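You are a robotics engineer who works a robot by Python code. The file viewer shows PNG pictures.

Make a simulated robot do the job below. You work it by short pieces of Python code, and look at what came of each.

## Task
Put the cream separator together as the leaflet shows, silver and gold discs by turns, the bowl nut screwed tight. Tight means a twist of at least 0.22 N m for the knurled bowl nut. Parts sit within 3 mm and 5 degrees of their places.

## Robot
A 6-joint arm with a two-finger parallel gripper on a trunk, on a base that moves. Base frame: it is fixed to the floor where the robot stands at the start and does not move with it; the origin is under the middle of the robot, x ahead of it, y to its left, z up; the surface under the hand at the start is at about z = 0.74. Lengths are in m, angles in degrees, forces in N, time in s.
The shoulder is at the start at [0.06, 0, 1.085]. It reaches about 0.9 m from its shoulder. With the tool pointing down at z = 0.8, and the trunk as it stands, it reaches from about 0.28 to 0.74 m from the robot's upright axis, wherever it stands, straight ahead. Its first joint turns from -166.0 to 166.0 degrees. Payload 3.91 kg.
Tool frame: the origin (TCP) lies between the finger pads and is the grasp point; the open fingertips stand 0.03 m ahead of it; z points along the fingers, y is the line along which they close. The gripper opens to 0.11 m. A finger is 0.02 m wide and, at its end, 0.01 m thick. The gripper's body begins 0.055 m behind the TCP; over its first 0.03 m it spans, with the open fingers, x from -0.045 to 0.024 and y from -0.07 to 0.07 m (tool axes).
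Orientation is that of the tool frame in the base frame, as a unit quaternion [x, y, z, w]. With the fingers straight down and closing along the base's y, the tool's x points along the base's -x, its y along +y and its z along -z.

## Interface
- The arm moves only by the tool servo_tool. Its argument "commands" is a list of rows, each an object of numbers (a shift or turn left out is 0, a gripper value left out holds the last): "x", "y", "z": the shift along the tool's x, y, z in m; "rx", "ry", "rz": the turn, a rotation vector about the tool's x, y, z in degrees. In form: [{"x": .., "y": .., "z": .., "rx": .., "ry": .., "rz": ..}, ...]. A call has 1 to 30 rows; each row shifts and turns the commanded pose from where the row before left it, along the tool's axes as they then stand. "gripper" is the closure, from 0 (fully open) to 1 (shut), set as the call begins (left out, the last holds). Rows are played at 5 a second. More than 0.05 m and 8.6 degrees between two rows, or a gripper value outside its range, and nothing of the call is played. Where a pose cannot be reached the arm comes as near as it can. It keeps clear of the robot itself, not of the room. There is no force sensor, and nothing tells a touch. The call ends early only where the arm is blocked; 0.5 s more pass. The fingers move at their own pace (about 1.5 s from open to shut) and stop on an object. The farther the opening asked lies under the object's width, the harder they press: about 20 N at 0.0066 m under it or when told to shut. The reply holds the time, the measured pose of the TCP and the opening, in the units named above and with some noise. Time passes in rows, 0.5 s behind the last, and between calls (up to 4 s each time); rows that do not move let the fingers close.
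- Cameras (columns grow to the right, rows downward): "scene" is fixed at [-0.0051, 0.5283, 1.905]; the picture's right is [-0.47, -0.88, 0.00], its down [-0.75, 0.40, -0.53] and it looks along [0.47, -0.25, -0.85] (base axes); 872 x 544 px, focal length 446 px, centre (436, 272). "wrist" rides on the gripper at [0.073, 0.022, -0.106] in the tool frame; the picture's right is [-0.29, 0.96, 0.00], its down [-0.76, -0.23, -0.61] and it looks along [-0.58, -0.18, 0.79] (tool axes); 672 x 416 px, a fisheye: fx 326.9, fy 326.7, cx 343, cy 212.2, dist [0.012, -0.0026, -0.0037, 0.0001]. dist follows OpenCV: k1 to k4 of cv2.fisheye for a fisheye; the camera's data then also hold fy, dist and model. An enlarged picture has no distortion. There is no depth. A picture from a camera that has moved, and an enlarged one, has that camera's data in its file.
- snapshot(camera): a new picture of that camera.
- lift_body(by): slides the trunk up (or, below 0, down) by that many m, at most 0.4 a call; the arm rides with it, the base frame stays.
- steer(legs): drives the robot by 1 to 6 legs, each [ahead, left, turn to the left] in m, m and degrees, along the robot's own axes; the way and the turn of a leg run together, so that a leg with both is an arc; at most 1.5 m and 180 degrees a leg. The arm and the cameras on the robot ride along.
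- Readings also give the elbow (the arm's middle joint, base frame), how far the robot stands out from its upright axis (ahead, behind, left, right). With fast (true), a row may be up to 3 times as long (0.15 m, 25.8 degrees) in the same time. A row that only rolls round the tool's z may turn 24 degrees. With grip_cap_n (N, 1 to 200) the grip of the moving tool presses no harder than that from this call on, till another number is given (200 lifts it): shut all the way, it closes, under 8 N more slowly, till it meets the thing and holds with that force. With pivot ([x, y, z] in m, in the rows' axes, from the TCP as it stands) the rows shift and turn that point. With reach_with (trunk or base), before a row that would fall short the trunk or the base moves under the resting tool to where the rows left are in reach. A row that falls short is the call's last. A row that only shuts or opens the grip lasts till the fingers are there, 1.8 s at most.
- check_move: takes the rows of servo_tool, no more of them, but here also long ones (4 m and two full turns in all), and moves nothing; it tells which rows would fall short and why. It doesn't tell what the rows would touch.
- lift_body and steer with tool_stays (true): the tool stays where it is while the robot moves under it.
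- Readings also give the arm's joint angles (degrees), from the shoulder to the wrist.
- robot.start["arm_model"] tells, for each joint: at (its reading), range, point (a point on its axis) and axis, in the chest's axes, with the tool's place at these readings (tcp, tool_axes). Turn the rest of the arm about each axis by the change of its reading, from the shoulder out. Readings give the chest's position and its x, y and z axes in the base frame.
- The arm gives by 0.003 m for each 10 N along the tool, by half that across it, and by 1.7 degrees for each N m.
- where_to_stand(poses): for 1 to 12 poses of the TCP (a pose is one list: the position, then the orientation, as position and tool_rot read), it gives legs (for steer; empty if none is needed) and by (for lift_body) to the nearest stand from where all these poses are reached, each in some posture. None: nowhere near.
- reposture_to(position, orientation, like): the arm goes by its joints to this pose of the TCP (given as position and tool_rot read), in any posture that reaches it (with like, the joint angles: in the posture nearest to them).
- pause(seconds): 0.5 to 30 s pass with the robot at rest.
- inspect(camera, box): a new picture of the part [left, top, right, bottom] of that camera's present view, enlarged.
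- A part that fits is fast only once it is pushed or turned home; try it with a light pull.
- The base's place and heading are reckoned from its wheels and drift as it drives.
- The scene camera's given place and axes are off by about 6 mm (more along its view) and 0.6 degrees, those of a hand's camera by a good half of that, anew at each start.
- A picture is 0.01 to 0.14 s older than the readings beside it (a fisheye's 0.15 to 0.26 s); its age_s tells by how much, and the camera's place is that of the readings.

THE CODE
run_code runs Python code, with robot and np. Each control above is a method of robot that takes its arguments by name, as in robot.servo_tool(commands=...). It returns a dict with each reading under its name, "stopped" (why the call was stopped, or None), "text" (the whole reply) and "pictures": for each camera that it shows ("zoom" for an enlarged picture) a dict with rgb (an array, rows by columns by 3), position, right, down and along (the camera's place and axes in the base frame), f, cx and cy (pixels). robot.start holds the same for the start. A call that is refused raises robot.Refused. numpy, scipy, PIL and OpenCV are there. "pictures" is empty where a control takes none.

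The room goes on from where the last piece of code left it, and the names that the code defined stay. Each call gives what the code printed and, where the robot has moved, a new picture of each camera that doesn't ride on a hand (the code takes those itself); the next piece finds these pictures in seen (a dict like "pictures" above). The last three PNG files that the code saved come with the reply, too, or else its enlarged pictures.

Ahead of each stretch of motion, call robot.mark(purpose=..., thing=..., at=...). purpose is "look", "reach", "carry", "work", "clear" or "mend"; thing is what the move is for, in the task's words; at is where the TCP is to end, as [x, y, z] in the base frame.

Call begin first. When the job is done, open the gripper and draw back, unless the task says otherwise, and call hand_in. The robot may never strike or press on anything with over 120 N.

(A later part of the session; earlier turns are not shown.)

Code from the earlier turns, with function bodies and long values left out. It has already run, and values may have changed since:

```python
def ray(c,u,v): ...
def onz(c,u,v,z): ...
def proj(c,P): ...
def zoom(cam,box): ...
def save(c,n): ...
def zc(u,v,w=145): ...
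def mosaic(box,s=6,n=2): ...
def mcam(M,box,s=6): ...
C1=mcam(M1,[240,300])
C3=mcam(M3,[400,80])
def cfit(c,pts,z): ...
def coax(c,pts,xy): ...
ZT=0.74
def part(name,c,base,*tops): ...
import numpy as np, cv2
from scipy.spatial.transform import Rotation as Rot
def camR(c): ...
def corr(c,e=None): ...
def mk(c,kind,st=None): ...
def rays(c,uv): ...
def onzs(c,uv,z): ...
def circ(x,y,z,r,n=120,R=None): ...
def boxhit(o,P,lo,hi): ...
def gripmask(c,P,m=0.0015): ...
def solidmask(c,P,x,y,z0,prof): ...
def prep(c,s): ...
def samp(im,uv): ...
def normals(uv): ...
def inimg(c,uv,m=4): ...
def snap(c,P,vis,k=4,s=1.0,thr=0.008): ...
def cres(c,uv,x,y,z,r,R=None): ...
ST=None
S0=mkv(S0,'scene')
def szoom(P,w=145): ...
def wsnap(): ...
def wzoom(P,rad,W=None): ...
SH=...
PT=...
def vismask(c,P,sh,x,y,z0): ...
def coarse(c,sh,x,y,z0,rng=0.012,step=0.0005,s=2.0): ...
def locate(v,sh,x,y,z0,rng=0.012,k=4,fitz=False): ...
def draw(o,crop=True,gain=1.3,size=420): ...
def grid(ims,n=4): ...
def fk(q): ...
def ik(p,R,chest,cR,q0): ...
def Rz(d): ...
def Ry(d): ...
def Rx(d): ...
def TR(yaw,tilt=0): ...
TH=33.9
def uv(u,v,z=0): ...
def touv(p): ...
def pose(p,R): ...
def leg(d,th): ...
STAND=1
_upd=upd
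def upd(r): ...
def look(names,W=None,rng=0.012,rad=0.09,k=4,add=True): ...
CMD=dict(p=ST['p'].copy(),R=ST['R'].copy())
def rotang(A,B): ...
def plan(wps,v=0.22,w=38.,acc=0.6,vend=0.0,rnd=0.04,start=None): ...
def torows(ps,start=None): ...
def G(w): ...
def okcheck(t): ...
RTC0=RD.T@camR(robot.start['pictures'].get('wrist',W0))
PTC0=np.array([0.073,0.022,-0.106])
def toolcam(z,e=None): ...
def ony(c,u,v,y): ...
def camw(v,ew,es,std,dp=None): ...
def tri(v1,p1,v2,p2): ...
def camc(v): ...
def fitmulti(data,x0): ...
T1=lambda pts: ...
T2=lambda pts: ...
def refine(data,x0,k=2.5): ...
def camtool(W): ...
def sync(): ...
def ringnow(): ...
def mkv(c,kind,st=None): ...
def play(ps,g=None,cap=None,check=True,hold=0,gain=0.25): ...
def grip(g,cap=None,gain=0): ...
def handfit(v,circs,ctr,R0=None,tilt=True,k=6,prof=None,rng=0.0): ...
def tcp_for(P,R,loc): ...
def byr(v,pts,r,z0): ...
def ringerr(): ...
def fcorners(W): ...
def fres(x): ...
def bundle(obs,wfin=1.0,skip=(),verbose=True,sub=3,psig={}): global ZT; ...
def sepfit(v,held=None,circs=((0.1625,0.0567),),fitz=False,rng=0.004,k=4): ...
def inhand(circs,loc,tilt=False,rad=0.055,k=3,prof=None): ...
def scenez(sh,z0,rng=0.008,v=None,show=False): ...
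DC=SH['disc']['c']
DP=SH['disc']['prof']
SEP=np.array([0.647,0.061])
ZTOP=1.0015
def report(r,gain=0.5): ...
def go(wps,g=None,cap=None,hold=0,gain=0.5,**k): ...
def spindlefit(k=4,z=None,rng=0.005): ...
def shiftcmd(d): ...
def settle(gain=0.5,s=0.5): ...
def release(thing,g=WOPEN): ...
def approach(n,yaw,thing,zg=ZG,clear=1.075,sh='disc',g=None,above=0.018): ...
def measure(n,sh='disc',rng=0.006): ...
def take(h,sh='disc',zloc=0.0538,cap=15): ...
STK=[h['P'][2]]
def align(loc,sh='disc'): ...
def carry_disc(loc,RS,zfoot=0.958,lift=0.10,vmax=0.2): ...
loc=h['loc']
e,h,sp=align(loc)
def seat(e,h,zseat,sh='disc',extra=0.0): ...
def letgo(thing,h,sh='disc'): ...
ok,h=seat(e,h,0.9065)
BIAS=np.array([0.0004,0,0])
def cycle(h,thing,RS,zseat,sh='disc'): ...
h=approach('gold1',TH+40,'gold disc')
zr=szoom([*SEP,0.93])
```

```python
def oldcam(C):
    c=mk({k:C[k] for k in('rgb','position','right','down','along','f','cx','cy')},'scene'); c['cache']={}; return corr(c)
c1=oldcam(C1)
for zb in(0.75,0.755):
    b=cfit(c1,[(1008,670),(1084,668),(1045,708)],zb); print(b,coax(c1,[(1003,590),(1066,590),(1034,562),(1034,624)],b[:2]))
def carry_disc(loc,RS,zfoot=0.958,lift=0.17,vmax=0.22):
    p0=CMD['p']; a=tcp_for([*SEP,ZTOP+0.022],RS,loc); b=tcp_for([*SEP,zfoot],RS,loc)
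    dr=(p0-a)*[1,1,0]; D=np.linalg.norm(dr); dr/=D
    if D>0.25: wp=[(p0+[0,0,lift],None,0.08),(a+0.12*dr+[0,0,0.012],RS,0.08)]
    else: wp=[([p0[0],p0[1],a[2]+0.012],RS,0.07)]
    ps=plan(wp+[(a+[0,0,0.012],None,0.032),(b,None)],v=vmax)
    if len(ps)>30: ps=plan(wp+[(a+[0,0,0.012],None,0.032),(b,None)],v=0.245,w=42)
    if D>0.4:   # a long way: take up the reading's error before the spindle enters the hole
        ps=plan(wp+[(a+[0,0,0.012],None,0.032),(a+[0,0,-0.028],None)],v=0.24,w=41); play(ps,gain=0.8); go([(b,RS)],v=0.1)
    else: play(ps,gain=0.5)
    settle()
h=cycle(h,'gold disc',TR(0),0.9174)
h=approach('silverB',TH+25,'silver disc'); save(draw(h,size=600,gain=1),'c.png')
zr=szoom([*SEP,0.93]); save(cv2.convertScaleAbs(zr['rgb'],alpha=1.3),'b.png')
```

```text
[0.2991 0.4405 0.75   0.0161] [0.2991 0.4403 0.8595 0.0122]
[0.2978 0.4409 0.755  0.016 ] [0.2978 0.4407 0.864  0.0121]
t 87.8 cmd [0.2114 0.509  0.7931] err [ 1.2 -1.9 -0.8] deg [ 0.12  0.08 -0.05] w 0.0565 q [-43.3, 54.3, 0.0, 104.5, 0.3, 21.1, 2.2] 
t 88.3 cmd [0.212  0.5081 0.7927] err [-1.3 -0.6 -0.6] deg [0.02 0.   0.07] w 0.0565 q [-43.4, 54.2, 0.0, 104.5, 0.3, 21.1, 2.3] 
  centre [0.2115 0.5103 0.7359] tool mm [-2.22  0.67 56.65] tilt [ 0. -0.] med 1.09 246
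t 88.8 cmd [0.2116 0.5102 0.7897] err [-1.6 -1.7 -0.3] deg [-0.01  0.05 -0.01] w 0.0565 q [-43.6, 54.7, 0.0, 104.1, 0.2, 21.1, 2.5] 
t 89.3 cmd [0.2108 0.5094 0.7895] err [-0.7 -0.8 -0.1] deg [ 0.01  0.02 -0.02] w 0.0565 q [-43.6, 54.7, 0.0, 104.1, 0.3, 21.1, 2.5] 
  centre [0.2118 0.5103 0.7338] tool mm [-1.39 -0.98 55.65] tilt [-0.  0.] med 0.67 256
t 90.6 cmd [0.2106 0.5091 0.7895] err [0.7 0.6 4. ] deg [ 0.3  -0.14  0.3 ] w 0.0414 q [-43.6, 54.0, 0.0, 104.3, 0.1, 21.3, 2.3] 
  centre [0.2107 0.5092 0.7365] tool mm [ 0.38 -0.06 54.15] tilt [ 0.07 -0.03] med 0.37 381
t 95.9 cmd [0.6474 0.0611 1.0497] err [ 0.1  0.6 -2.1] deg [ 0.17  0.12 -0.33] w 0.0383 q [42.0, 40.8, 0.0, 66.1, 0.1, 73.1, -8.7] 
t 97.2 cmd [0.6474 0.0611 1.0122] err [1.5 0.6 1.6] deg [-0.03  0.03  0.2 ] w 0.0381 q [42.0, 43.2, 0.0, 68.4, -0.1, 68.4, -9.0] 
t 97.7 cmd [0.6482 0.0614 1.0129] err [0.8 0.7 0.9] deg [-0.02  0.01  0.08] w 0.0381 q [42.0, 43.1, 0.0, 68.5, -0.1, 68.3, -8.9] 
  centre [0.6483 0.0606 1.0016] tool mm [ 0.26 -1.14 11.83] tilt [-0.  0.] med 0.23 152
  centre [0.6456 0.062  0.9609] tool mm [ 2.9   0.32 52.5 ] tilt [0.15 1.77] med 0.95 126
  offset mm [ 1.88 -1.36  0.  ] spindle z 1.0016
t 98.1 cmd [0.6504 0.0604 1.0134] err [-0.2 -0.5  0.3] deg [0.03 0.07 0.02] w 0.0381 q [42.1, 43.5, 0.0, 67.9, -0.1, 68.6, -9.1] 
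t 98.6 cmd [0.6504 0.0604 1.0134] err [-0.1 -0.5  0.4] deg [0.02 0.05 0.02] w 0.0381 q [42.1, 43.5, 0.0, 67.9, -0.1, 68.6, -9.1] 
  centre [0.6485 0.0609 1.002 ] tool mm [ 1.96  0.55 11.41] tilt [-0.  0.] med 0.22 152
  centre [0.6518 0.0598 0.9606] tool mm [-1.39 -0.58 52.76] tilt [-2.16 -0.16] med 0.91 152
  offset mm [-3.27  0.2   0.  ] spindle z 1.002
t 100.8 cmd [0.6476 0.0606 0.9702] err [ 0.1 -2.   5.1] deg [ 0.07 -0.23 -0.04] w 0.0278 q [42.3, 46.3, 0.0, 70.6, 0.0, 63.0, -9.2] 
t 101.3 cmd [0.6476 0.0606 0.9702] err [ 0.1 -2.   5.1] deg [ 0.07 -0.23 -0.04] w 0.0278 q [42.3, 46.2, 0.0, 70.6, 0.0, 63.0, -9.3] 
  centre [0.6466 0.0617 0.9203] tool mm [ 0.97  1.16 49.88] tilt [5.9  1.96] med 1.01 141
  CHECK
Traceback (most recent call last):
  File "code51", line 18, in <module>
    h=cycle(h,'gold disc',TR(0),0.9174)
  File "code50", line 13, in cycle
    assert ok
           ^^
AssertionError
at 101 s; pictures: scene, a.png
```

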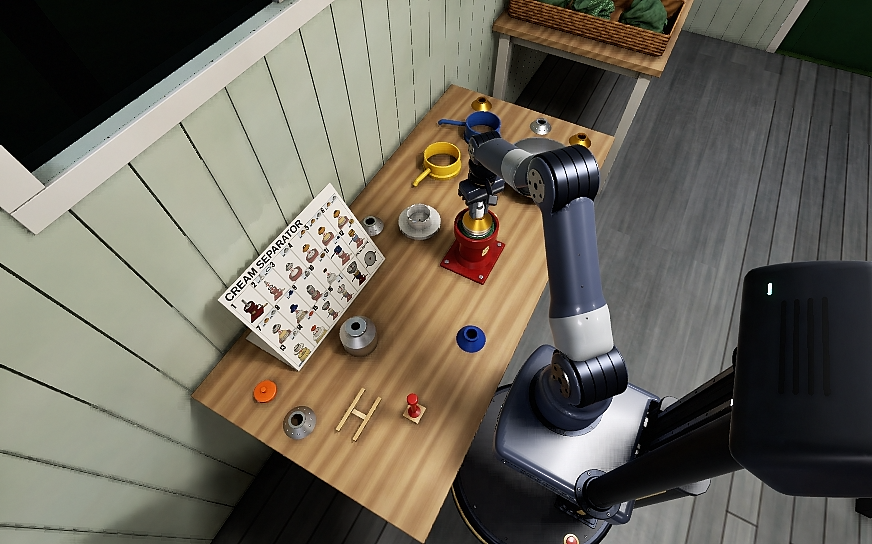

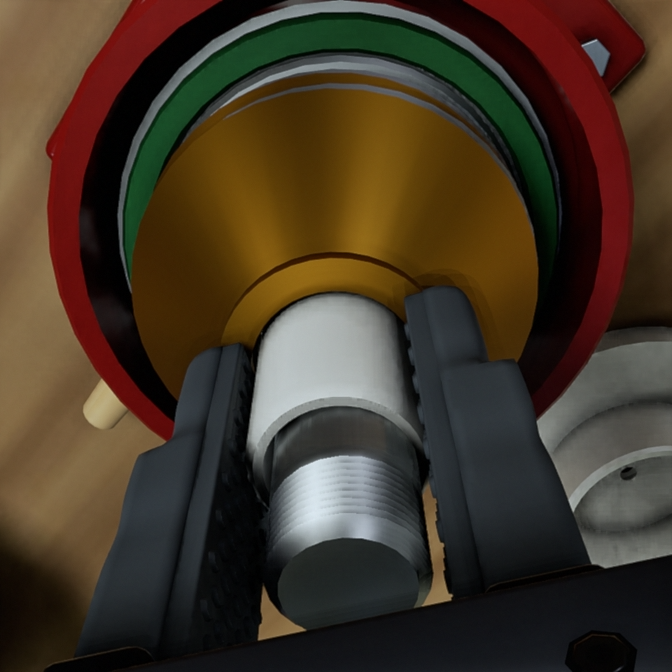

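```python
release('gold disc'); settle()
def coarse3(c,circs,P,prof,rng=0.005,rz=0.005,step=0.0005,s=2.5):
    """search across the line of sight and along it"""
    im=prep(c,s); d=P+[0,0,np.mean([q[0] for q in circs])]-c['position']; d/=np.linalg.norm(d); e1=np.cross(d,c['right']); e1/=np.linalg.norm(e1); e2=np.cross(d,e1)
    D=np.arange(-rng,rng+1e-9,step); Dz=np.arange(-rz,rz+1e-9,0.002) if rz else np.zeros(1)
    Gd=np.stack(np.meshgrid(D,D,Dz,indexing='ij'),-1).reshape(-1,3)@np.array([e1,e2,d]); sc=np.zeros(len(Gd))
    for z,r in circs:
        Q=circ(P[0],P[1],P[2]+z,r,60); U=proj(c,Q); m=gripmask(c,Q,0.003)&inimg(c,U)
        if prof is not None: m&=solidmask(c,Q,*P,prof)
        if not m.any(): continue
        n=normals(U)[m][None]*s; U=proj(c,Q[m][None]+Gd[:,None]); sc+=np.sqrt(np.linalg.norm(samp(im,U+n)-samp(im,U-n),axis=2)).sum(1)
    return P+Gd[sc.argmax()]
_handfit=handfit
def handfit2(v,circs,P,tilt=False,k=4,prof=None,rng=0.005,rz=0.005):
    P=coarse3(corr(v),circs,np.array(P,float),prof,rng,rz); h=_handfit(v,circs,P,tilt=tilt,k=k,prof=prof)
    c=corr(v); r=np.concatenate([cres(c,e,*(h['P']+h['R'][:,2]*z),rr,h['R']) for e,(z,rr) in zip(h['E'],circs) if len(e)]); h['med']=np.median(abs(r)); h['n']=len(r); return h
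def inhand(circs,loc,tilt=False,rad=0.055,k=3,prof=None,strict=True):
    P=ST['p']+ST['R']@np.array(loc); v=wzoom(P+[0,0,np.mean([c[0] for c in circs])],rad); h=handfit2(v,circs,P,tilt=tilt,k=min(k,4),prof=prof)
    if strict and (h['med']>0.7 or h['n']<80*len(circs)*0.9): save(draw(h,size=700,gain=1.3),'bad.png'); raise RuntimeError('poor fit')
    return h
def measure(n,sh='disc',rng=0.008):
    S=SH[sh]; P=np.array([*PT[n][1:],ZT]); v=wzoom(P+[0,0,0.017],0.055)
    h=handfit2(v,S['c'],P,tilt=False,k=4,prof=S['prof'],rng=rng); assert h['med']<0.6; return h
h=inhand(DC,ST['R'].T@(np.array([0.648,0.061,0.917])-ST['p']),tilt=True,k=4,prof=DP,strict=False); save(draw(h,size=700,gain=1.3),'a.png')
sp=spindlefit()
zr=szoom([*SEP,0.93]); save(cv2.convertScaleAbs(zr['rgb'],alpha=1.3),'b.png')
```

```text
t 102.2 cmd [0.6476 0.0606 0.9702] err [ 0.7 -1.2 -0.3] deg [ 0.12 -0.06 -0.03] w 0.0557 q [42.4, 46.6, 0.0, 70.8, 0.0, 62.5, -9.3] 
t 102.7 cmd [0.6479 0.06   0.97  ] err [ 0.4 -0.5  0.2] deg [ 0.04 -0.1  -0.01] w 0.0557 q [42.4, 46.5, 0.0, 70.8, 0.0, 62.5, -9.3] 
  centre [0.6487 0.0602 0.9174] tool mm [-0.53  0.47 52.74] tilt [ 0.   -0.07] med 0.35 316
  centre [0.6477 0.0617 1.0025] tool mm [  0.33   2.   -32.35] tilt [ 0. -0.] med 0.23 45
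at 103 s; pictures: scene, a.png, b.png
```

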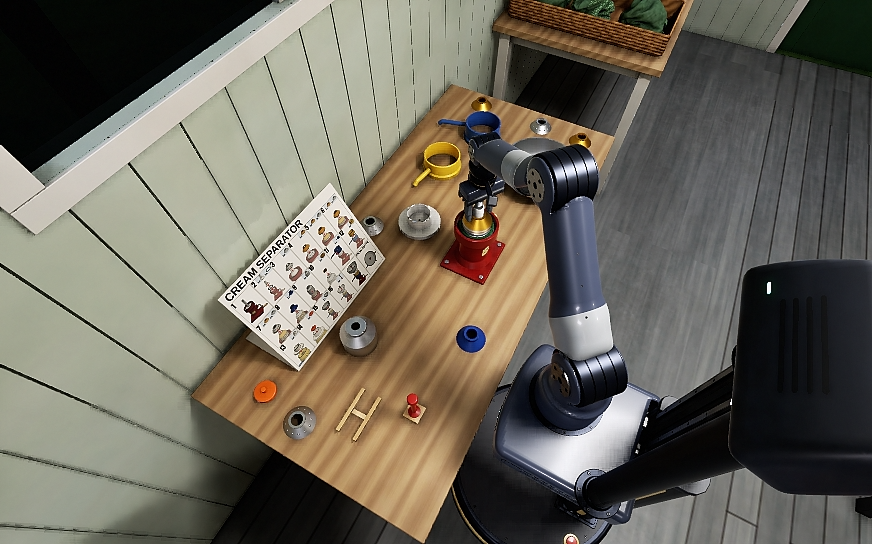

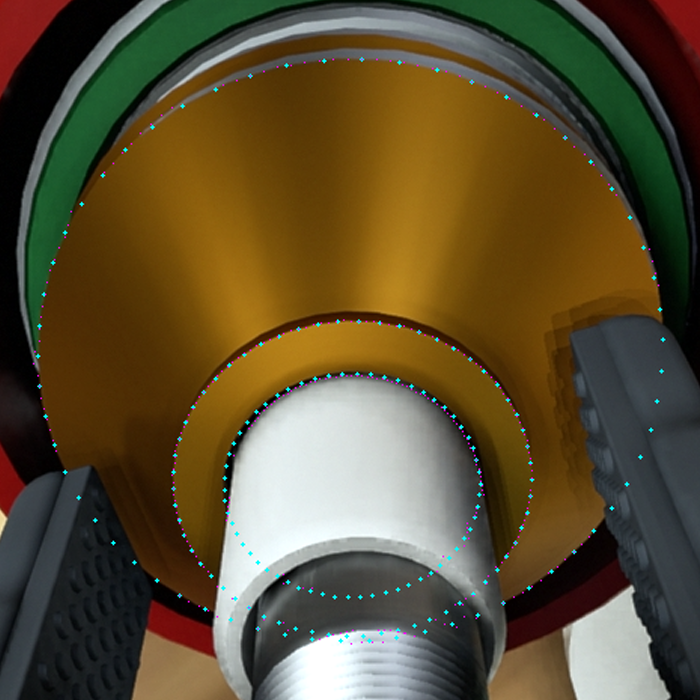

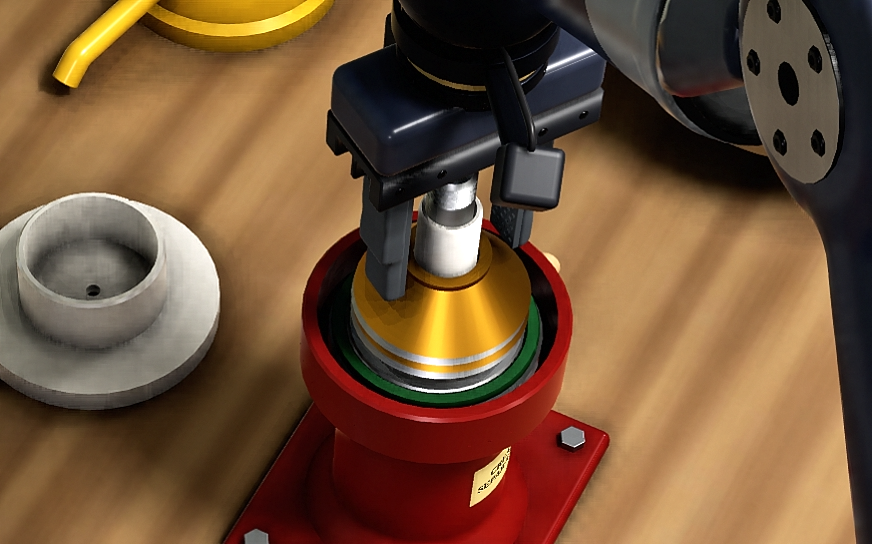

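```python
STK.append(h['P'][2])
def take(h,sh='disc',zloc=0.0541,cap=10):
    S=SH[sh]; want=np.array([0,0,zloc]); yaw=np.degrees(np.arctan2(-CMD['R'][1,0],-CMD['R'][0,0]))
    go([(h['P']+[0,0,zloc]+(CMD['p']-h['v']['st']['p']),TR(yaw))],v=0.06); settle(0.3)
    h=inhand(S['c'],want,k=4,prof=S['prof']); e=h['loc']-want
    if abs(e[2])>0.0008 or np.linalg.norm(e[:2])>0.0025:
        go([(CMD['p']+CMD['R']@e,None)]); settle(0.3); h=inhand(S['c'],want,k=4,prof=S['prof'])
    grip(1.0,cap=cap,gain=0.3)
    return inhand(S['c'],h['loc']*[1,0,1]+[0,0,0.0008],k=4,prof=S['prof'],tilt=True)
h=approach('silverB',TH+25,'silver disc'); save(draw(h,size=600,gain=1),'c.png')
h=take(h); loc=h['loc']; save(draw(h,size=600,gain=1),'a.png')
```

```text
t 108.4 cmd [0.415  0.7079 0.8112] err [-0.6  2.3 -2.3] deg [-0.17  0.09 -0.06] w 0.0557 q [-29.7, 77.2, 0.0, 39.8, 0.0, 63.1, 4.0] 
t 108.9 cmd [0.4147 0.7091 0.81  ] err [-0.3  1.1 -1.3] deg [-0.09  0.04 -0.02] w 0.0557 q [-29.7, 77.3, 0.0, 39.8, 0.0, 63.1, 4.0] 
  centre [0.4151 0.7089 0.74  ] tool mm [ 0.11 -0.87 69.38] tilt [ 0. -0.] med 0.47 439
t 109.9 cmd [0.4151 0.7089 0.7941] err [-1.2 -2.4 -0.3] deg [-0.28  0.1  -0.03] w 0.0557 q [-29.6, 78.6, 0.0, 39.9, 0.0, 61.7, 4.0] 
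t 110.4 cmd [0.4145 0.7077 0.7939] err [-0.5 -1.1  0. ] deg [-0.05  0.06 -0.01] w 0.0557 q [-29.6, 78.6, 0.0, 39.9, 0.0, 61.7, 3.9] 
  centre [0.415  0.709  0.7395] tool mm [-1.95  0.33 54.43] tilt [ 0. -0.] med 0.28 417
t 111.8 cmd [0.4144 0.7074 0.7939] err [0.  0.5 0.6] deg [ 0.17 -0.16 -0.12] w 0.0413 q [-29.7, 78.4, 0.0, 40.2, 0.0, 61.3, 4.0] 
  centre [0.4151 0.7087 0.7391] tool mm [-1.5   0.04 54.97] tilt [-0.01 -0.06] med 0.3 360
at 112 s; pictures: scene, c.png, a.png
```

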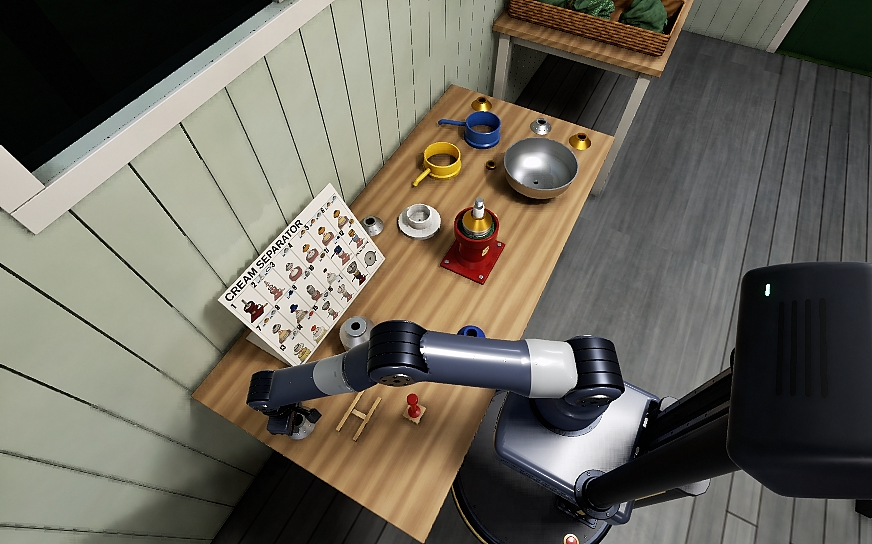

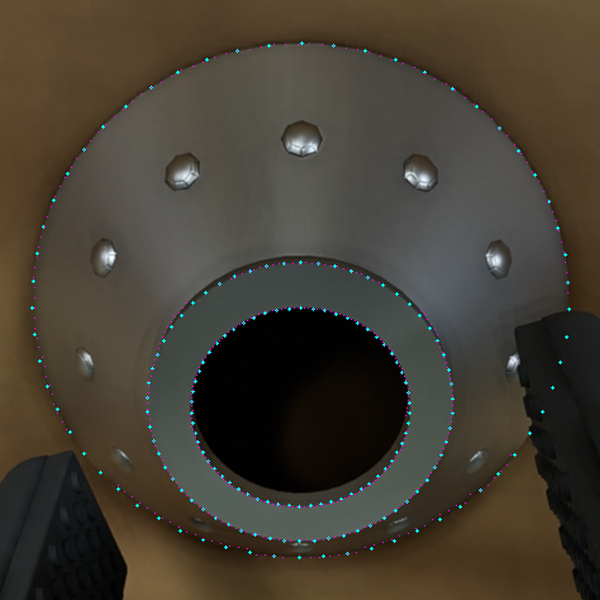

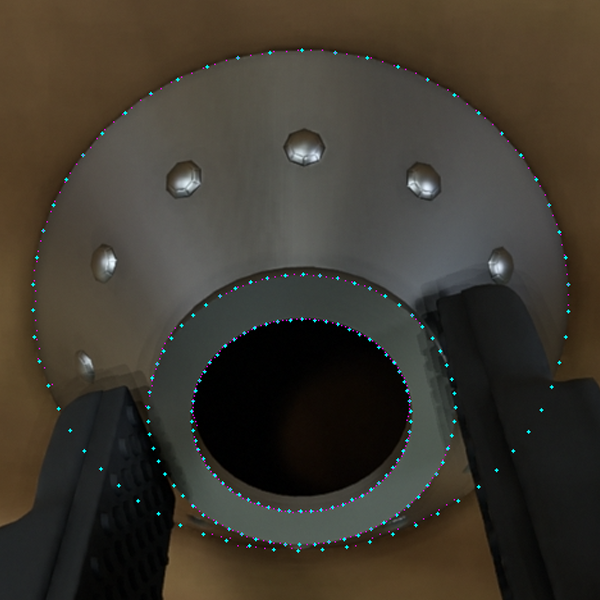

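```python
def put(h,thing,RS,zseat,sh='disc'):
    loc=h['loc']
    assert 0.036<ST['w']<0.045 and rotang(h['R'],np.eye(3))<2
    robot.mark(purpose='carry',thing=thing,at=[*SEP,zseat+loc[2]])
    carry_disc(loc,RS)
    e,h,sp=align(loc,sh); save(h['v'],'a.png')
    assert np.linalg.norm(e)<0.004 and abs(sp['P'][2]-ZTOP)<0.003 and abs(h['loc'][2]-loc[2])<0.001
    if np.linalg.norm(e)>0.0022:
        go([(CMD['p']+e,None)],gain=0); settle(0); e,h,sp=align(loc,sh)
    ok,h=seat(e+BIAS,h,zseat,sh); save(h['v'],'a.png')
    assert ok
    h=letgo(thing,h,sh); save(h['v'],'a.png')
    assert abs(STK[-1]-zseat)<0.002
    return h
h=put(h,'silver disc',TR(0),0.9226)
zr=szoom([*SEP,0.93]); save(cv2.convertScaleAbs(zr['rgb'],alpha=1.3),'b.png')
```

```text
t 117.1 cmd [0.6455 0.061  1.0505] err [ 0.5 -1.8 -0.7] deg [ 0.04 -0.11  0.18] w 0.0382 q [42.2, 40.5, 0.0, 66.3, 0.1, 73.0, -9.3] 
t 118.2 cmd [0.6455 0.061  1.013 ] err [ 1.5 -0.6  0.7] deg [ 0.05 -0.13  0.24] w 0.0382 q [42.2, 43.0, 0.0, 68.9, 0.1, 67.9, -9.3] 
t 118.7 cmd [0.6463 0.0607 1.0133] err [ 0.7 -0.3  0.9] deg [ 0.02 -0.07  0.1 ] w 0.0382 q [42.2, 42.9, 0.0, 68.9, 0.1, 68.0, -9.3] 
  centre [0.6479 0.0602 1.0028] tool mm [-1.24 -0.33 11.02] tilt [-0.  0.] med 0.25 160
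  centre [0.648  0.0605 0.9519] tool mm [-1.29 -0.14 61.89] tilt [-0.11 -2.37] med 0.84 212
Traceback (most recent call last):
  File "code54", line 16, in <module>
    h=put(h,'silver disc',TR(0),0.9226)
  File "code54", line 7, in put
    e,h,sp=align(loc,sh); save(h['v'],'a.png')
           ~~~~~^^^^^^^^
  File "code48", line 3, in align
    S=SH[sh]; sp=spindlefit(); h=inhand(S['c'],loc,k=5,prof=S['prof'],tilt=True)
                                 ~~~~~~^^^^^^^^^^^^^^^^^^^^^^^^^^^^^^^^^^^^^^^^^
  File "code52", line 20, in inhand
    if strict and (h['med']>0.7 or h['n']<80*len(circs)*0.9): save(draw(h,size=700,gain=1.3),'bad.png'); raise RuntimeError('poor fit')
                                                                                                         ^^^^^^^^^^^^^^^^^^^^^^^^^^^^^^
RuntimeError: poor fit
at 119 s; pictures: scene, bad.png
```

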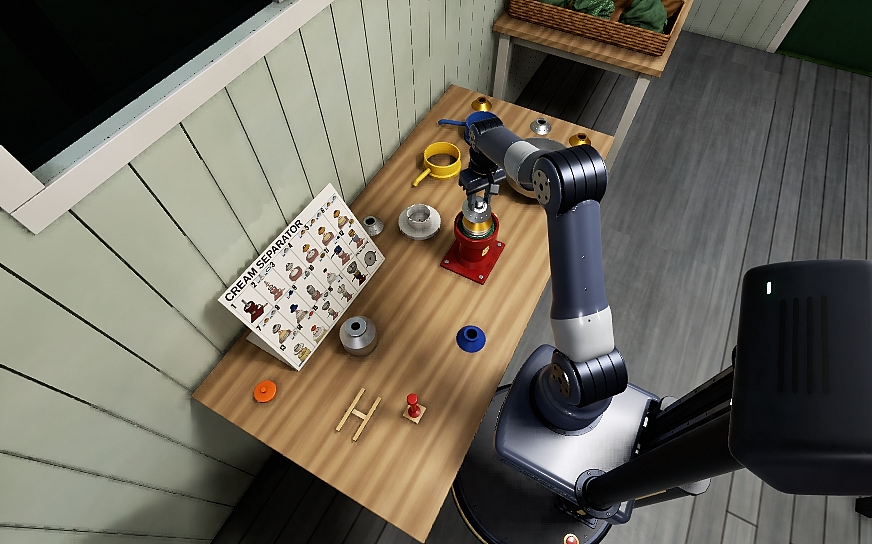

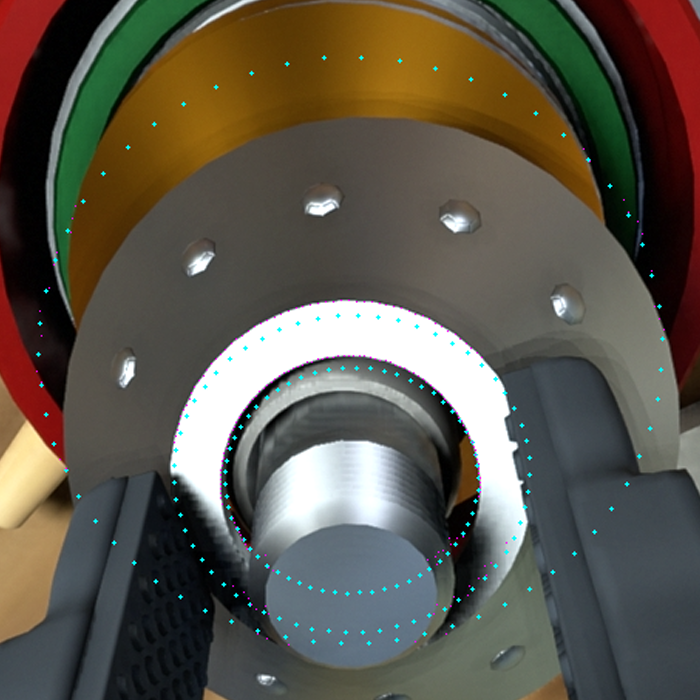

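```python
def tiltfit(loc,sh='disc',rad=0.06):
    S=SH[sh]; col=ST['p']+ST['R']@(np.array(loc)-[0,0,0.026]); v=wzoom(col-[0,0,0.01],rad); c=corr(v); im=prep(c,2.5); best=(-1,)
    D=np.arange(-0.005,0.0051,0.0007); Gd=np.stack(np.meshgrid(D,D[::1],np.arange(-0.003,0.0031,0.0015),indexing='ij'),-1).reshape(-1,3)@ST['R'].T
    for a in np.arange(-30,31,2.):
        R=Rot.from_rotvec(np.radians(a)*ST['R'][:,1]).as_matrix(); P=col-R[:,2]*0.026; sc=np.zeros(len(Gd))
        for z,r in S['c']:
            Q=circ(*(P+R[:,2]*z),r,48,R); U=proj(c,Q); m=gripmask(c,Q,0.003)&inimg(c,U); n=normals(U)[m][None]*2.5; U=proj(c,Q[m][None]+Gd[:,None])
            sc+=np.sqrt(np.linalg.norm(samp(im,U+n)-samp(im,U-n),axis=2)).mean(1)
        if sc.max()>best[0]: best=(sc.max(),a,R,P+Gd[sc.argmax()])
    h=_handfit(v,S['c'],best[3],R0=best[2],tilt=True,k=4); print('  tipped',best[1],np.degrees(Rot.from_matrix(h['R']).as_rotvec()).round(1),'collar',h['P']+h['R'][:,2]*0.0268,'tool',((h['P']+h['R'][:,2]*0.0268-ST['p'])@ST['R']*1e3).round(1)); return h
h=tiltfit(loc); save(h['v'],'a.png')
zr=szoom([*SEP,0.96],100); save(cv2.convertScaleAbs(zr['rgb'],alpha=1.3),'b.png')
```

```text
centre [0.6549 0.0606 0.9566] tool mm [-8.15 -0.05 57.26] tilt [-0.02 -0.31] med 0.24 294
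  tipped -18.0 [  0.  -18.3  -0. ] collar [0.6465 0.0606 0.982 ] tool [ 0.2 -0.  31.8]
at 119 s; pictures: a.png, b.png
```

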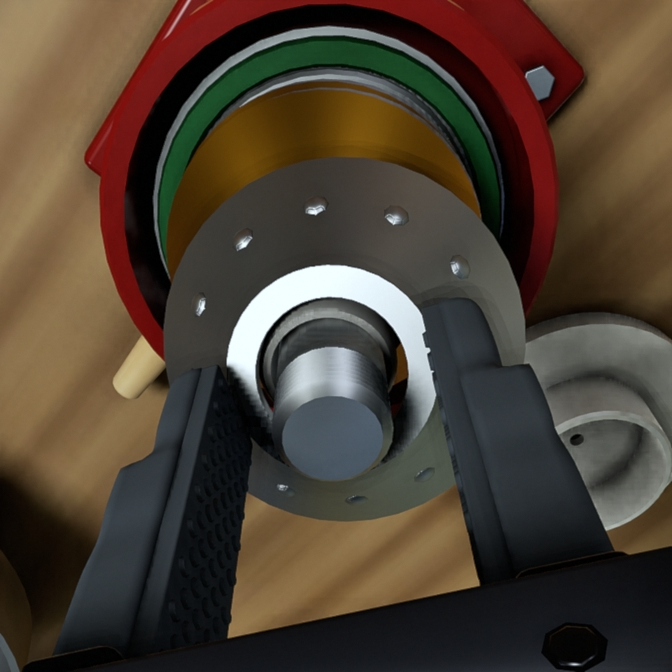

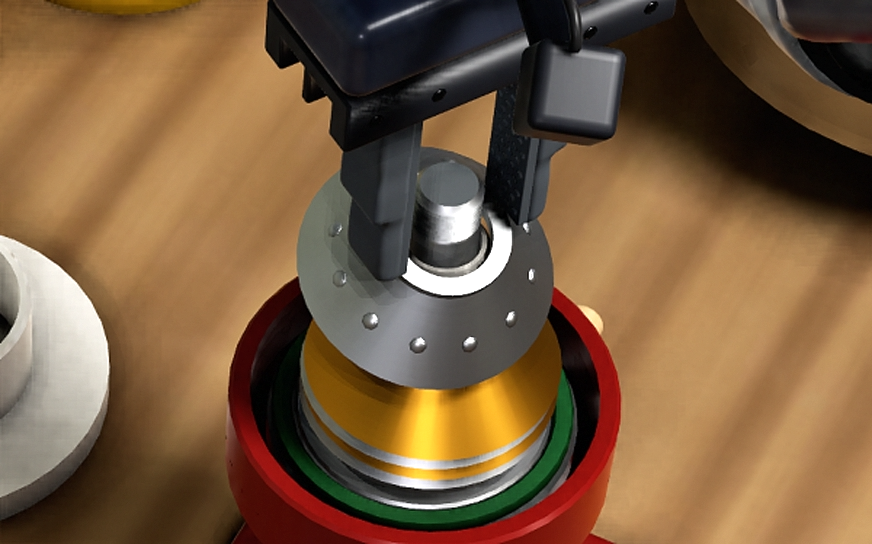

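```python
col=h['P']+h['R'][:,2]*0.0268; cloc=(col-ST['p'])@ST['R']; Rh=ST['R'].T@h['R']; floc=(h['P']-ST['p'])@ST['R']
robot.mark(purpose='mend',thing='silver disc',at=[0.655,0.061,0.98])
tgt=np.array([0.6481,0.0602,0.984]); R0_=CMD['R'].copy(); ps=[]
for s_ in (1-np.cos(np.linspace(0,np.pi,8)[1:]))/2:
    R=Ry(18.3*s_)@R0_; ps.append((col+(tgt-col)*s_-R@cloc,R))
play(ps,gain=0.3); settle(0.3)
sp=spindlefit(); h=inhand(DC,floc,k=4,prof=DP,tilt=True,strict=False); save(draw(h,size=700,gain=1),'a.png')
print((sp['P']-h['P']-h['R'][:,2]*0.025)*1e3)
```

```text
t 120.5 cmd [0.6582 0.0602 1.0141] err [-0.1  0.8 -2. ] deg [-0.14  0.5  -0.08] w 0.0382 q [40.9, 55.6, 0.0, 48.0, -2.6, 94.9, -7.7] 
t 121.0 cmd [0.6582 0.0605 1.0136] err [-0.1  0.6 -1. ] deg [-0.07  0.16 -0.03] w 0.0382 q [40.9, 55.5, 0.0, 48.0, -2.6, 94.8, -7.7] 
  centre [0.6479 0.0601 1.0026] tool mm [ 6.41 -0.49 13.36] tilt [-0.  0.] med 0.25 162
  centre [0.6504 0.0606 0.9557] tool mm [-10.99   0.03  57.02] tilt [ 0.11 -5.6 ] med 0.22 321
[-0.1482 -0.4692 22.0513]
at 121 s; pictures: scene, a.png
```

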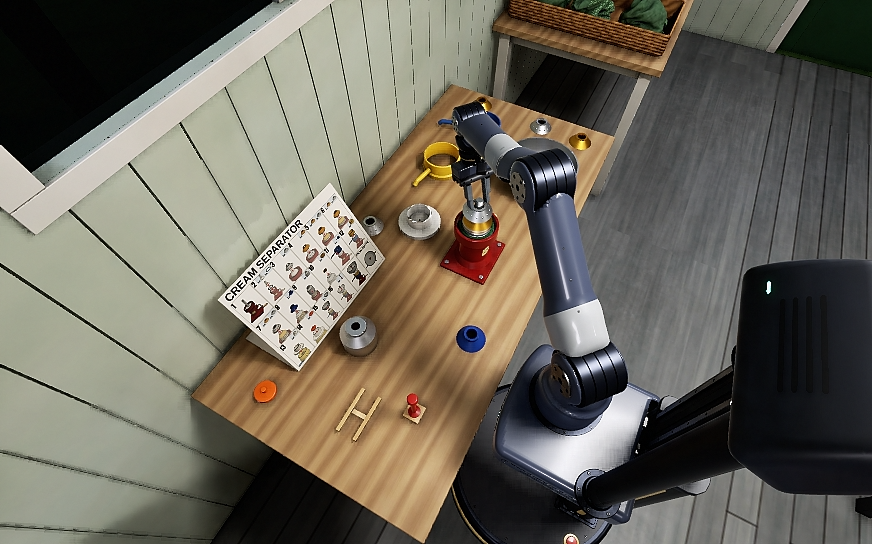

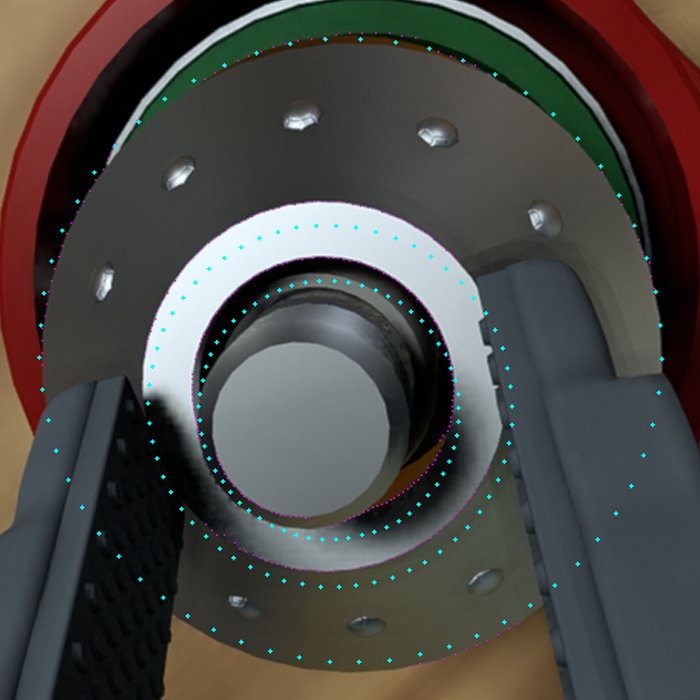

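```python
robot.mark(purpose='carry',thing='silver disc',at=(CMD['p']+[0,0,-0.031]).tolist())
p=CMD['p']+[0.0002,-0.0004,0]
go([(p+[0,0,-0.002],None,0.002),(p+[0,0,-0.031],None)],v=0.05,acc=0.1,gain=0)
release('silver disc'); settle()
h=inhand(DC,ST['R'].T@(np.array([0.648,0.061,0.9226])-ST['p']),tilt=True,k=4,prof=DP,strict=False); save(draw(h,size=700,gain=1.3),'a.png')
zr=szoom([*SEP,0.93]); save(cv2.convertScaleAbs(zr['rgb'],alpha=1.3),'b.png')
```

```text
t 122.7 cmd [0.6584 0.0602 0.9823] err [-0.4  1.1 -1.8] deg [ 0.02  0.02 -0.06] w 0.0382 q [41.0, 57.6, 0.0, 49.7, -2.6, 91.0, -7.6] 
t 123.3 cmd [0.6584 0.0602 0.9823] err [-0.3  1.2 -1.4] deg [ 0.45 -0.09  0.04] w 0.0562 q [41.1, 57.5, 0.0, 49.9, -2.2, 90.8, -7.9] 
t 123.8 cmd [0.6583 0.0608 0.9816] err [-0.1  0.7 -0.7] deg [ 0.18 -0.04  0.02] w 0.0562 q [41.1, 57.5, 0.0, 49.9, -2.2, 90.8, -7.8] 
  centre [0.6475 0.0611 0.9223] tool mm [-8.5  -0.41 59.26] tilt [-0.03  0.09] med 0.27 320
at 124 s; pictures: scene, a.png, b.png
```

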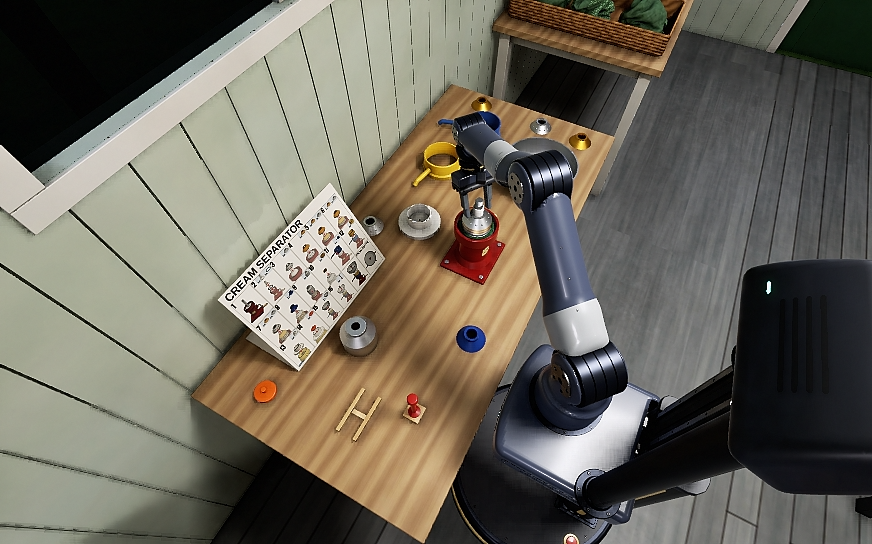

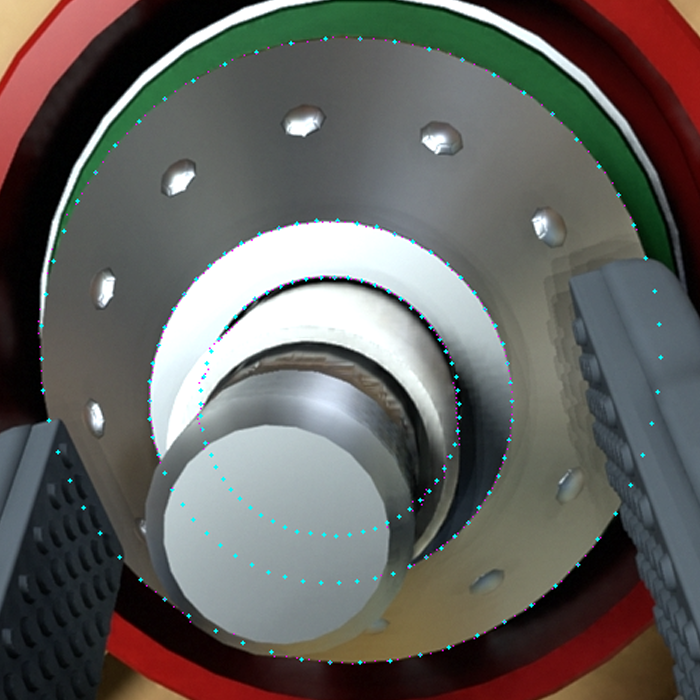

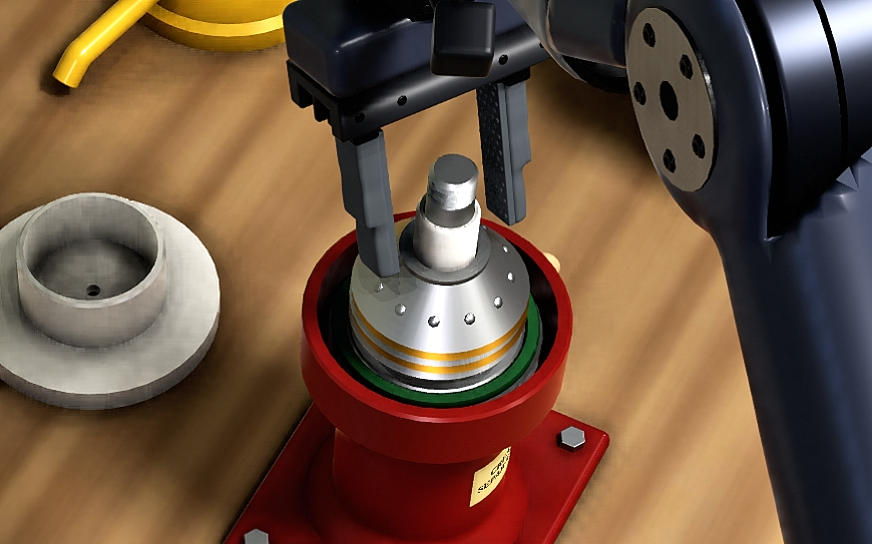

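```python
STK.append(h['P'][2])
W=wsnap(); save(W,'w.png')
TS=szoom([0.81,-0.30,0.80]); save(cv2.convertScaleAbs(TS['rgb'],alpha=1.2),'a.png')
zb=mkv(zoom('scene',[470,320,700,520]),'scene'); save(cv2.convertScaleAbs(zb['rgb'],alpha=2.0),'b.png')
cs=corr(S0)
print('leg foot',[touv(onz(cs,400+x/6,80+y/6,0)) for x,y in[(1142,682),(1193,698)]])
print('table corners',[touv(onz(cs,*p,ZT)) for p in [(192,396),(424,541),(452,84),(615,137)]])
print({n:touv(np.array(PT[n][1:])).round(3).tolist() for n in PT}, touv(np.array(ST['base'][:2])),touv(ST['chest']))
```

```text
leg foot [array([ 0.34  , -1.4906]), array([ 0.2915, -1.4935])]
table corners [array([1.029 , 0.4338]), array([0.337 , 0.4341]), array([ 1.0236, -1.0597]), array([ 0.329 , -1.0582])]
{'gold1': [0.459, 0.305], 'silverA': [0.433, 0.086], 'silverB': [0.739, 0.356], 'blue': [0.455, -0.053], 'distr': [0.602, 0.08], 'hood': [0.724, 0.096], 'ring': [0.613, 0.27], 'silverC': [0.644, -0.17], 'silverD': [0.918, -0.261], 'gold2': [0.435, -0.419], 'gold3': [0.855, -0.99], 'silverE': [0.599, -0.978], 'gold4': [0.438, -0.969], 'sep': [0.574, -0.312]} [0.1268 0.0473] [0.1255 0.0504]
at 124 s; pictures: w.png, a.png, b.png
```

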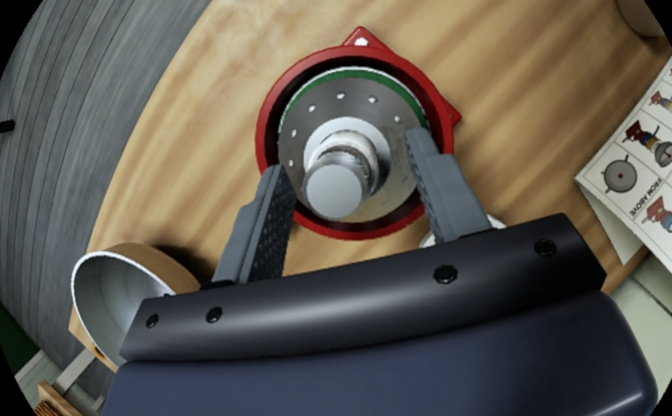

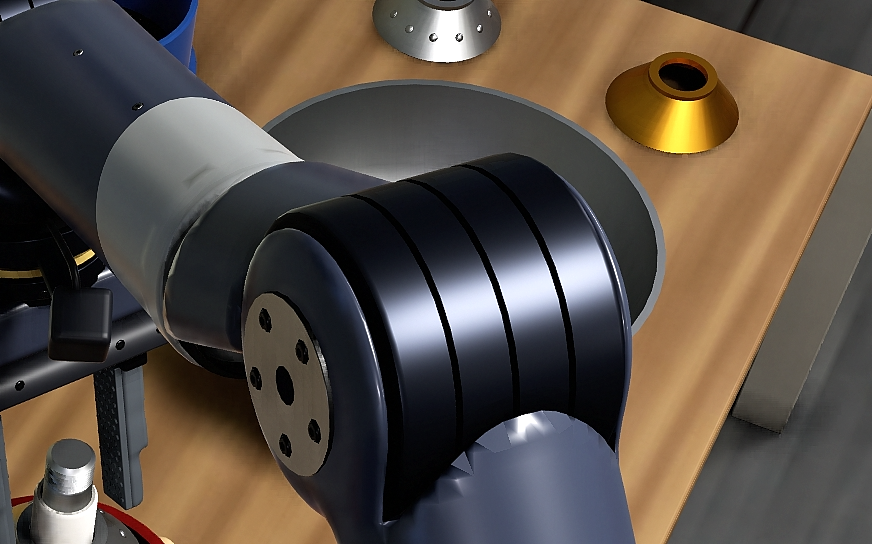

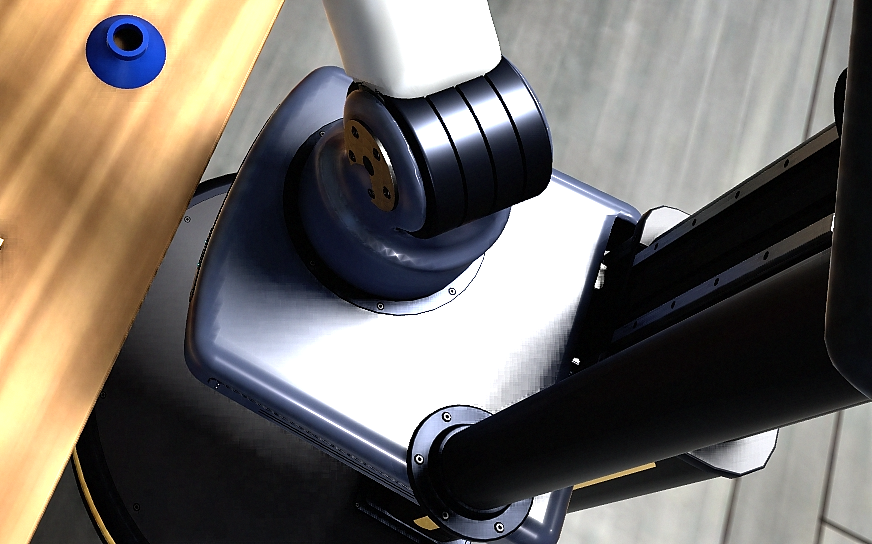

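```python
cb=corr(zb); sh_=ST['chest']+ST['cax'].T@[0.0598,-0.0006,0]
pl=coax(cb,[(284,210),(400,316),(484,258),(330,288)],sh_[:2]); print(pl)
rob=lambda P:(ST['cax']@(P-ST['chest']*[1,1,0])).round(3)
for p in[(184,350),(215,215),(320,68),(200,378)]: print(rob(onz(cb,*p,pl[2]-0.01)))
for z in(0.86,0.84,0.82): print(z,rob(onz(cb,300,446,z)),rob(onz(cb,300,420,pl[2]-0.01)))
c3=oldcam(C3); rimpts=[(623,485),(830,344),(700,375),(680,600),(870,661),(1073,520),(1000,395)]
vt=wzoom([0.82,-0.30,0.80],0.16,W); save(vt,'a.png')
for z in(0.81,0.82,0.83,0.84): q=cfit(c3,rimpts,z); print(q,touv(q))
for z in(0.745,0.755,0.765): print('hole',onz(c3,816,615,z))
```

```text
[0.1255 0.1436 0.9155 0.0821]
[0.156 0.174 0.906]
[0.178 0.067 0.906]
[ 0.15  -0.095  0.906]
[0.137 0.187 0.905]
0.86 [0.047 0.185 0.86 ] [0.059 0.178 0.905]
0.84 [0.044 0.181 0.84 ] [0.059 0.178 0.905]
0.82 [0.042 0.177 0.82 ] [0.059 0.178 0.905]
[ 0.8293 -0.3133  0.81    0.1274] [ 0.5136 -0.7226]
[ 0.8216 -0.3055  0.82    0.1262] [ 0.5116 -0.7118]
[ 0.814  -0.2977  0.83    0.1251] [ 0.5096 -0.7011]
[ 0.8064 -0.2899  0.84    0.1239] [ 0.5076 -0.6904]
hole [ 0.8079 -0.2913  0.745 ]
hole [ 0.8009 -0.2841  0.755 ]
hole [ 0.7939 -0.2769  0.765 ]
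at 124 s; pictures: a.png
```

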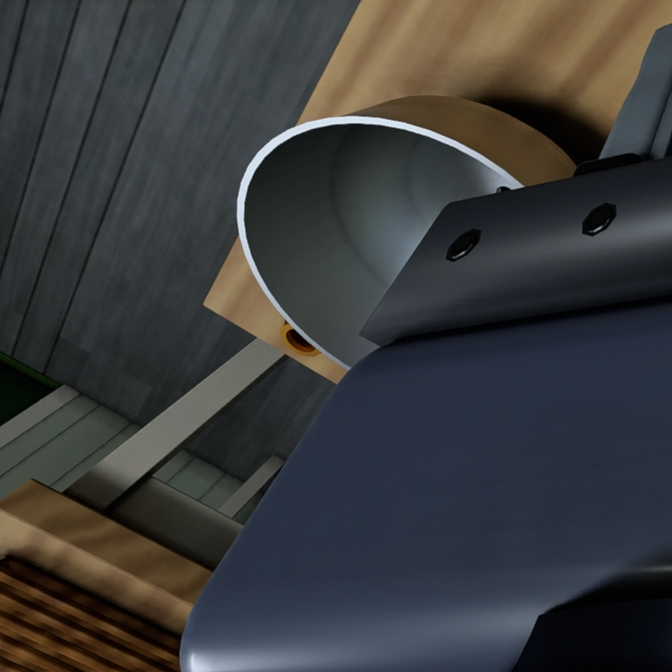

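```python
def heading(): return np.degrees(np.arctan2(ST['cax'][0,1],ST['cax'][0,0]))
def rebase(r):
    upd(r); CMD['p'],CMD['R']=ST['p'].copy(),ST['R'].copy(); report(r,0.5); print('base',touv(ST['chest']),heading(),ST['chest'][2])
def drive(u0,v0,thing,purpose='reach',th=0.0):
    global STAND
    d=Rz(-heading())@(uv(u0,v0)-ST['chest']*[1,1,0]); lg=leg(d,th); print('leg',lg)
    robot.mark(purpose=purpose,thing=thing,at=(CMD['p']+uv(u0,v0)-ST['chest']*[1,1,0]).tolist())
    STAND+=1; r=robot.steer(legs=[lg]); rebase(r)
    if r['stopped']: print(r['text'])
    settle()
ch=uv(0.26,-0.62,1.125)
for n,yaw in(('gold3',0),('gold4',-35),('silverE',-20)):
    for z in(0.794,0.95): print(n,*ik([*PT[n][1:],z],TR(yaw),ch,Rz(TH),[0,30,0,80,0,70,0]))
for z in(0.98,1.09): print('sep',*ik([*SEP,z],TR(60),ch,Rz(TH),[0,30,0,80,0,70,0]))
robot.mark(purpose='clear',thing='silver disc',at=[0.65,0.061,1.09])
go([([0.65,0.061,1.05],TR(0))])
rebase(robot.lift_body(by=0.04))
drive(0.26,-0.62,'gold disc')
W=wsnap(); save(W,'w.png')
```

```text
gold3 [34.5761 87.0203  0.     29.1333 -0.0346 63.8392 -0.6608] 2.5987419623939907e-13
gold3 [34.5679 70.8991  0.     34.4038 -0.0322 74.6899 -0.6594] 3.4230077320660045e-13
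gold4 [ 71.2453  60.5865   0.     103.1025  -0.0648  16.285   -2.2831] 1.310412711102104e-13
gold4 [ 71.2363  35.357    0.     106.9562  -0.0298  37.6608  -2.3127] 3.4179496014200794e-12
silverE [52.0477 64.7982  0.     86.1064 -0.0544 29.0782  1.8999] 2.0448393711412951e-13
silverE [52.0375 43.8943  0.     89.6351 -0.0365 46.4533  1.8876] 2.2836072056012357e-13
sep [-51.0131  34.4911   0.     100.1518  -0.0126  45.3939  24.922 ] 1.991652491113845e-13
sep [-51.0164  22.701    0.      94.012   -0.0101  63.3238  24.9209] 5.2369490194890484e-14
t 125.3 cmd [0.65  0.061 1.05 ] err [-1.1  0.2  0.7] deg [-0.22 -0.   -0.22] w 0.0562 q [41.9, 40.9, 0.0, 65.4, -0.3, 73.5, -8.5] 
t 126.4 cmd [0.6492 0.0615 1.0891] err [ 0.3 -0.1  0.5] deg [-0.03 -0.06  0.03] w 0.0562 q [41.9, 41.0, 0.0, 65.3, -0.3, 73.7, -8.5] 
base [0.1256 0.0501] 33.12114912977609 1.1237
leg [0.1435216594362177, -0.6681842496608041, 0.0]
t 130.3 cmd [ 1.1578 -0.4241  1.0914] err [-0.3 -0.2 -0.7] deg [ 0.04 -0.01 -0.02] w 0.0562 q [41.9, 41.0, 0.0, 65.3, -0.3, 73.7, -8.6] 
base [ 0.2664 -0.6483] 34.55455600897399 1.1236
t 130.8 cmd [ 1.1577 -0.4242  1.091 ] err [-0.  -0.2 -0.6] deg [ 0.07 -0.   -0.01] w 0.0562 q [42.0, 41.0, 0.0, 65.3, -0.3, 73.7, -8.6]
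at 131 s; pictures: scene, w.png
```

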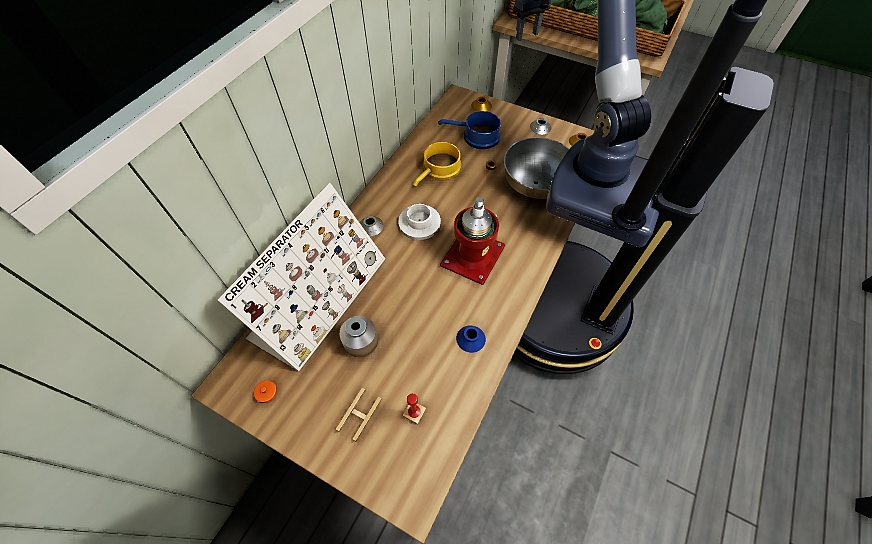

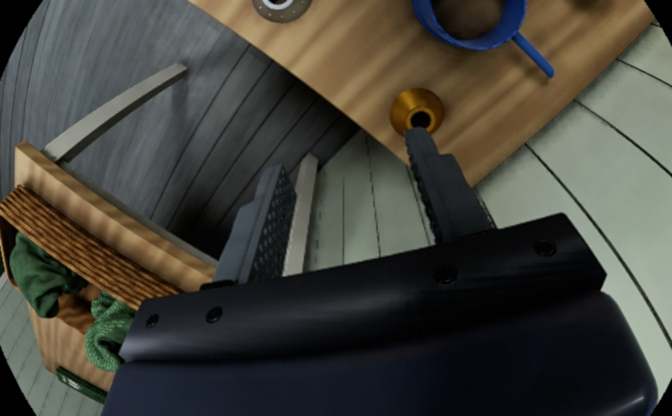

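```python
ODO=dict(R=np.eye(3),t=np.zeros(3))
def toW(p,R): return ODO['R']@p+ODO['t'],ODO['R']@R
def upd(r):
    _upd(r); ST['stand']=STAND; ST['p'],ST['R']=toW(ST['p'],ST['R']); ST['chest']=ODO['R']@ST['chest']+ODO['t']; ST['cax']=ST['cax']@ODO['R'].T; return ST
def camtool(W):
    R=W['R0']@RTC0.T; return toW(W['p0']-R@PTC0,R)
def fixodo(seen_,true_,rot=True):
    A=np.array(seen_)[:,:2];B=np.array(true_)[:,:2]; a=A-A.mean(0);b=B-B.mean(0)
    th=np.degrees(np.arctan2((a[:,0]*b[:,1]-a[:,1]*b[:,0]).sum(),(a*b).sum())) if rot and len(A)>1 else 0.0
    R=Rz(th); t=np.r_[B.mean(0),0]-R@np.r_[A.mean(0),0]
    print('odo fix: turn',round(th,2),'shift at hand mm',((R@CMD['p']+t-CMD['p'])*1e3).round(1),'left',((np.c_[A,0*A[:,0]]@R.T+t)[:,:2]-B).round(4).tolist())
    ODO['R'],ODO['t']=R@ODO['R'],R@ODO['t']+t
    for D in(CMD,ST): D['p'],D['R']=R@D['p']+t,R@D['R']
    ST['chest']=R@ST['chest']+t; ST['cax']=ST['cax']@R.T
def find(n,W,rng=0.03,rad=0.09):
    s,x,y=PT[n]; v=wzoom([x,y,ZT+0.015],rad,W); c=corr(v); x,y=coarse(c,SH[s],x,y,ZT,rng=rng,step=0.001,s=3.0)
    o=locate(v,s,x,y,ZT,rng=0.003,k=4); print(n,np.round([o['x'],o['y']],4),'d',np.round([(o['x']-PT[n][1])*1e3,(o['y']-PT[n][2])*1e3],1),round(o['med'],2),o['n']); return o
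a=[find(n,W) for n in('gold3','silverE')]
save(grid([draw(o) for o in a],2),'a.png')
zb=szoom([0.8,-0.3,0.85]); save(cv2.convertScaleAbs(zb['rgb'],alpha=1.6),'b.png')
```

```text
gold3 [ 1.2722 -0.3478] d [10.2 -3.4] 0.26 241
silverE [ 1.0536 -0.4831] d [10.7 -5. ] 0.26 333
at 131 s; pictures: a.png, b.png
```

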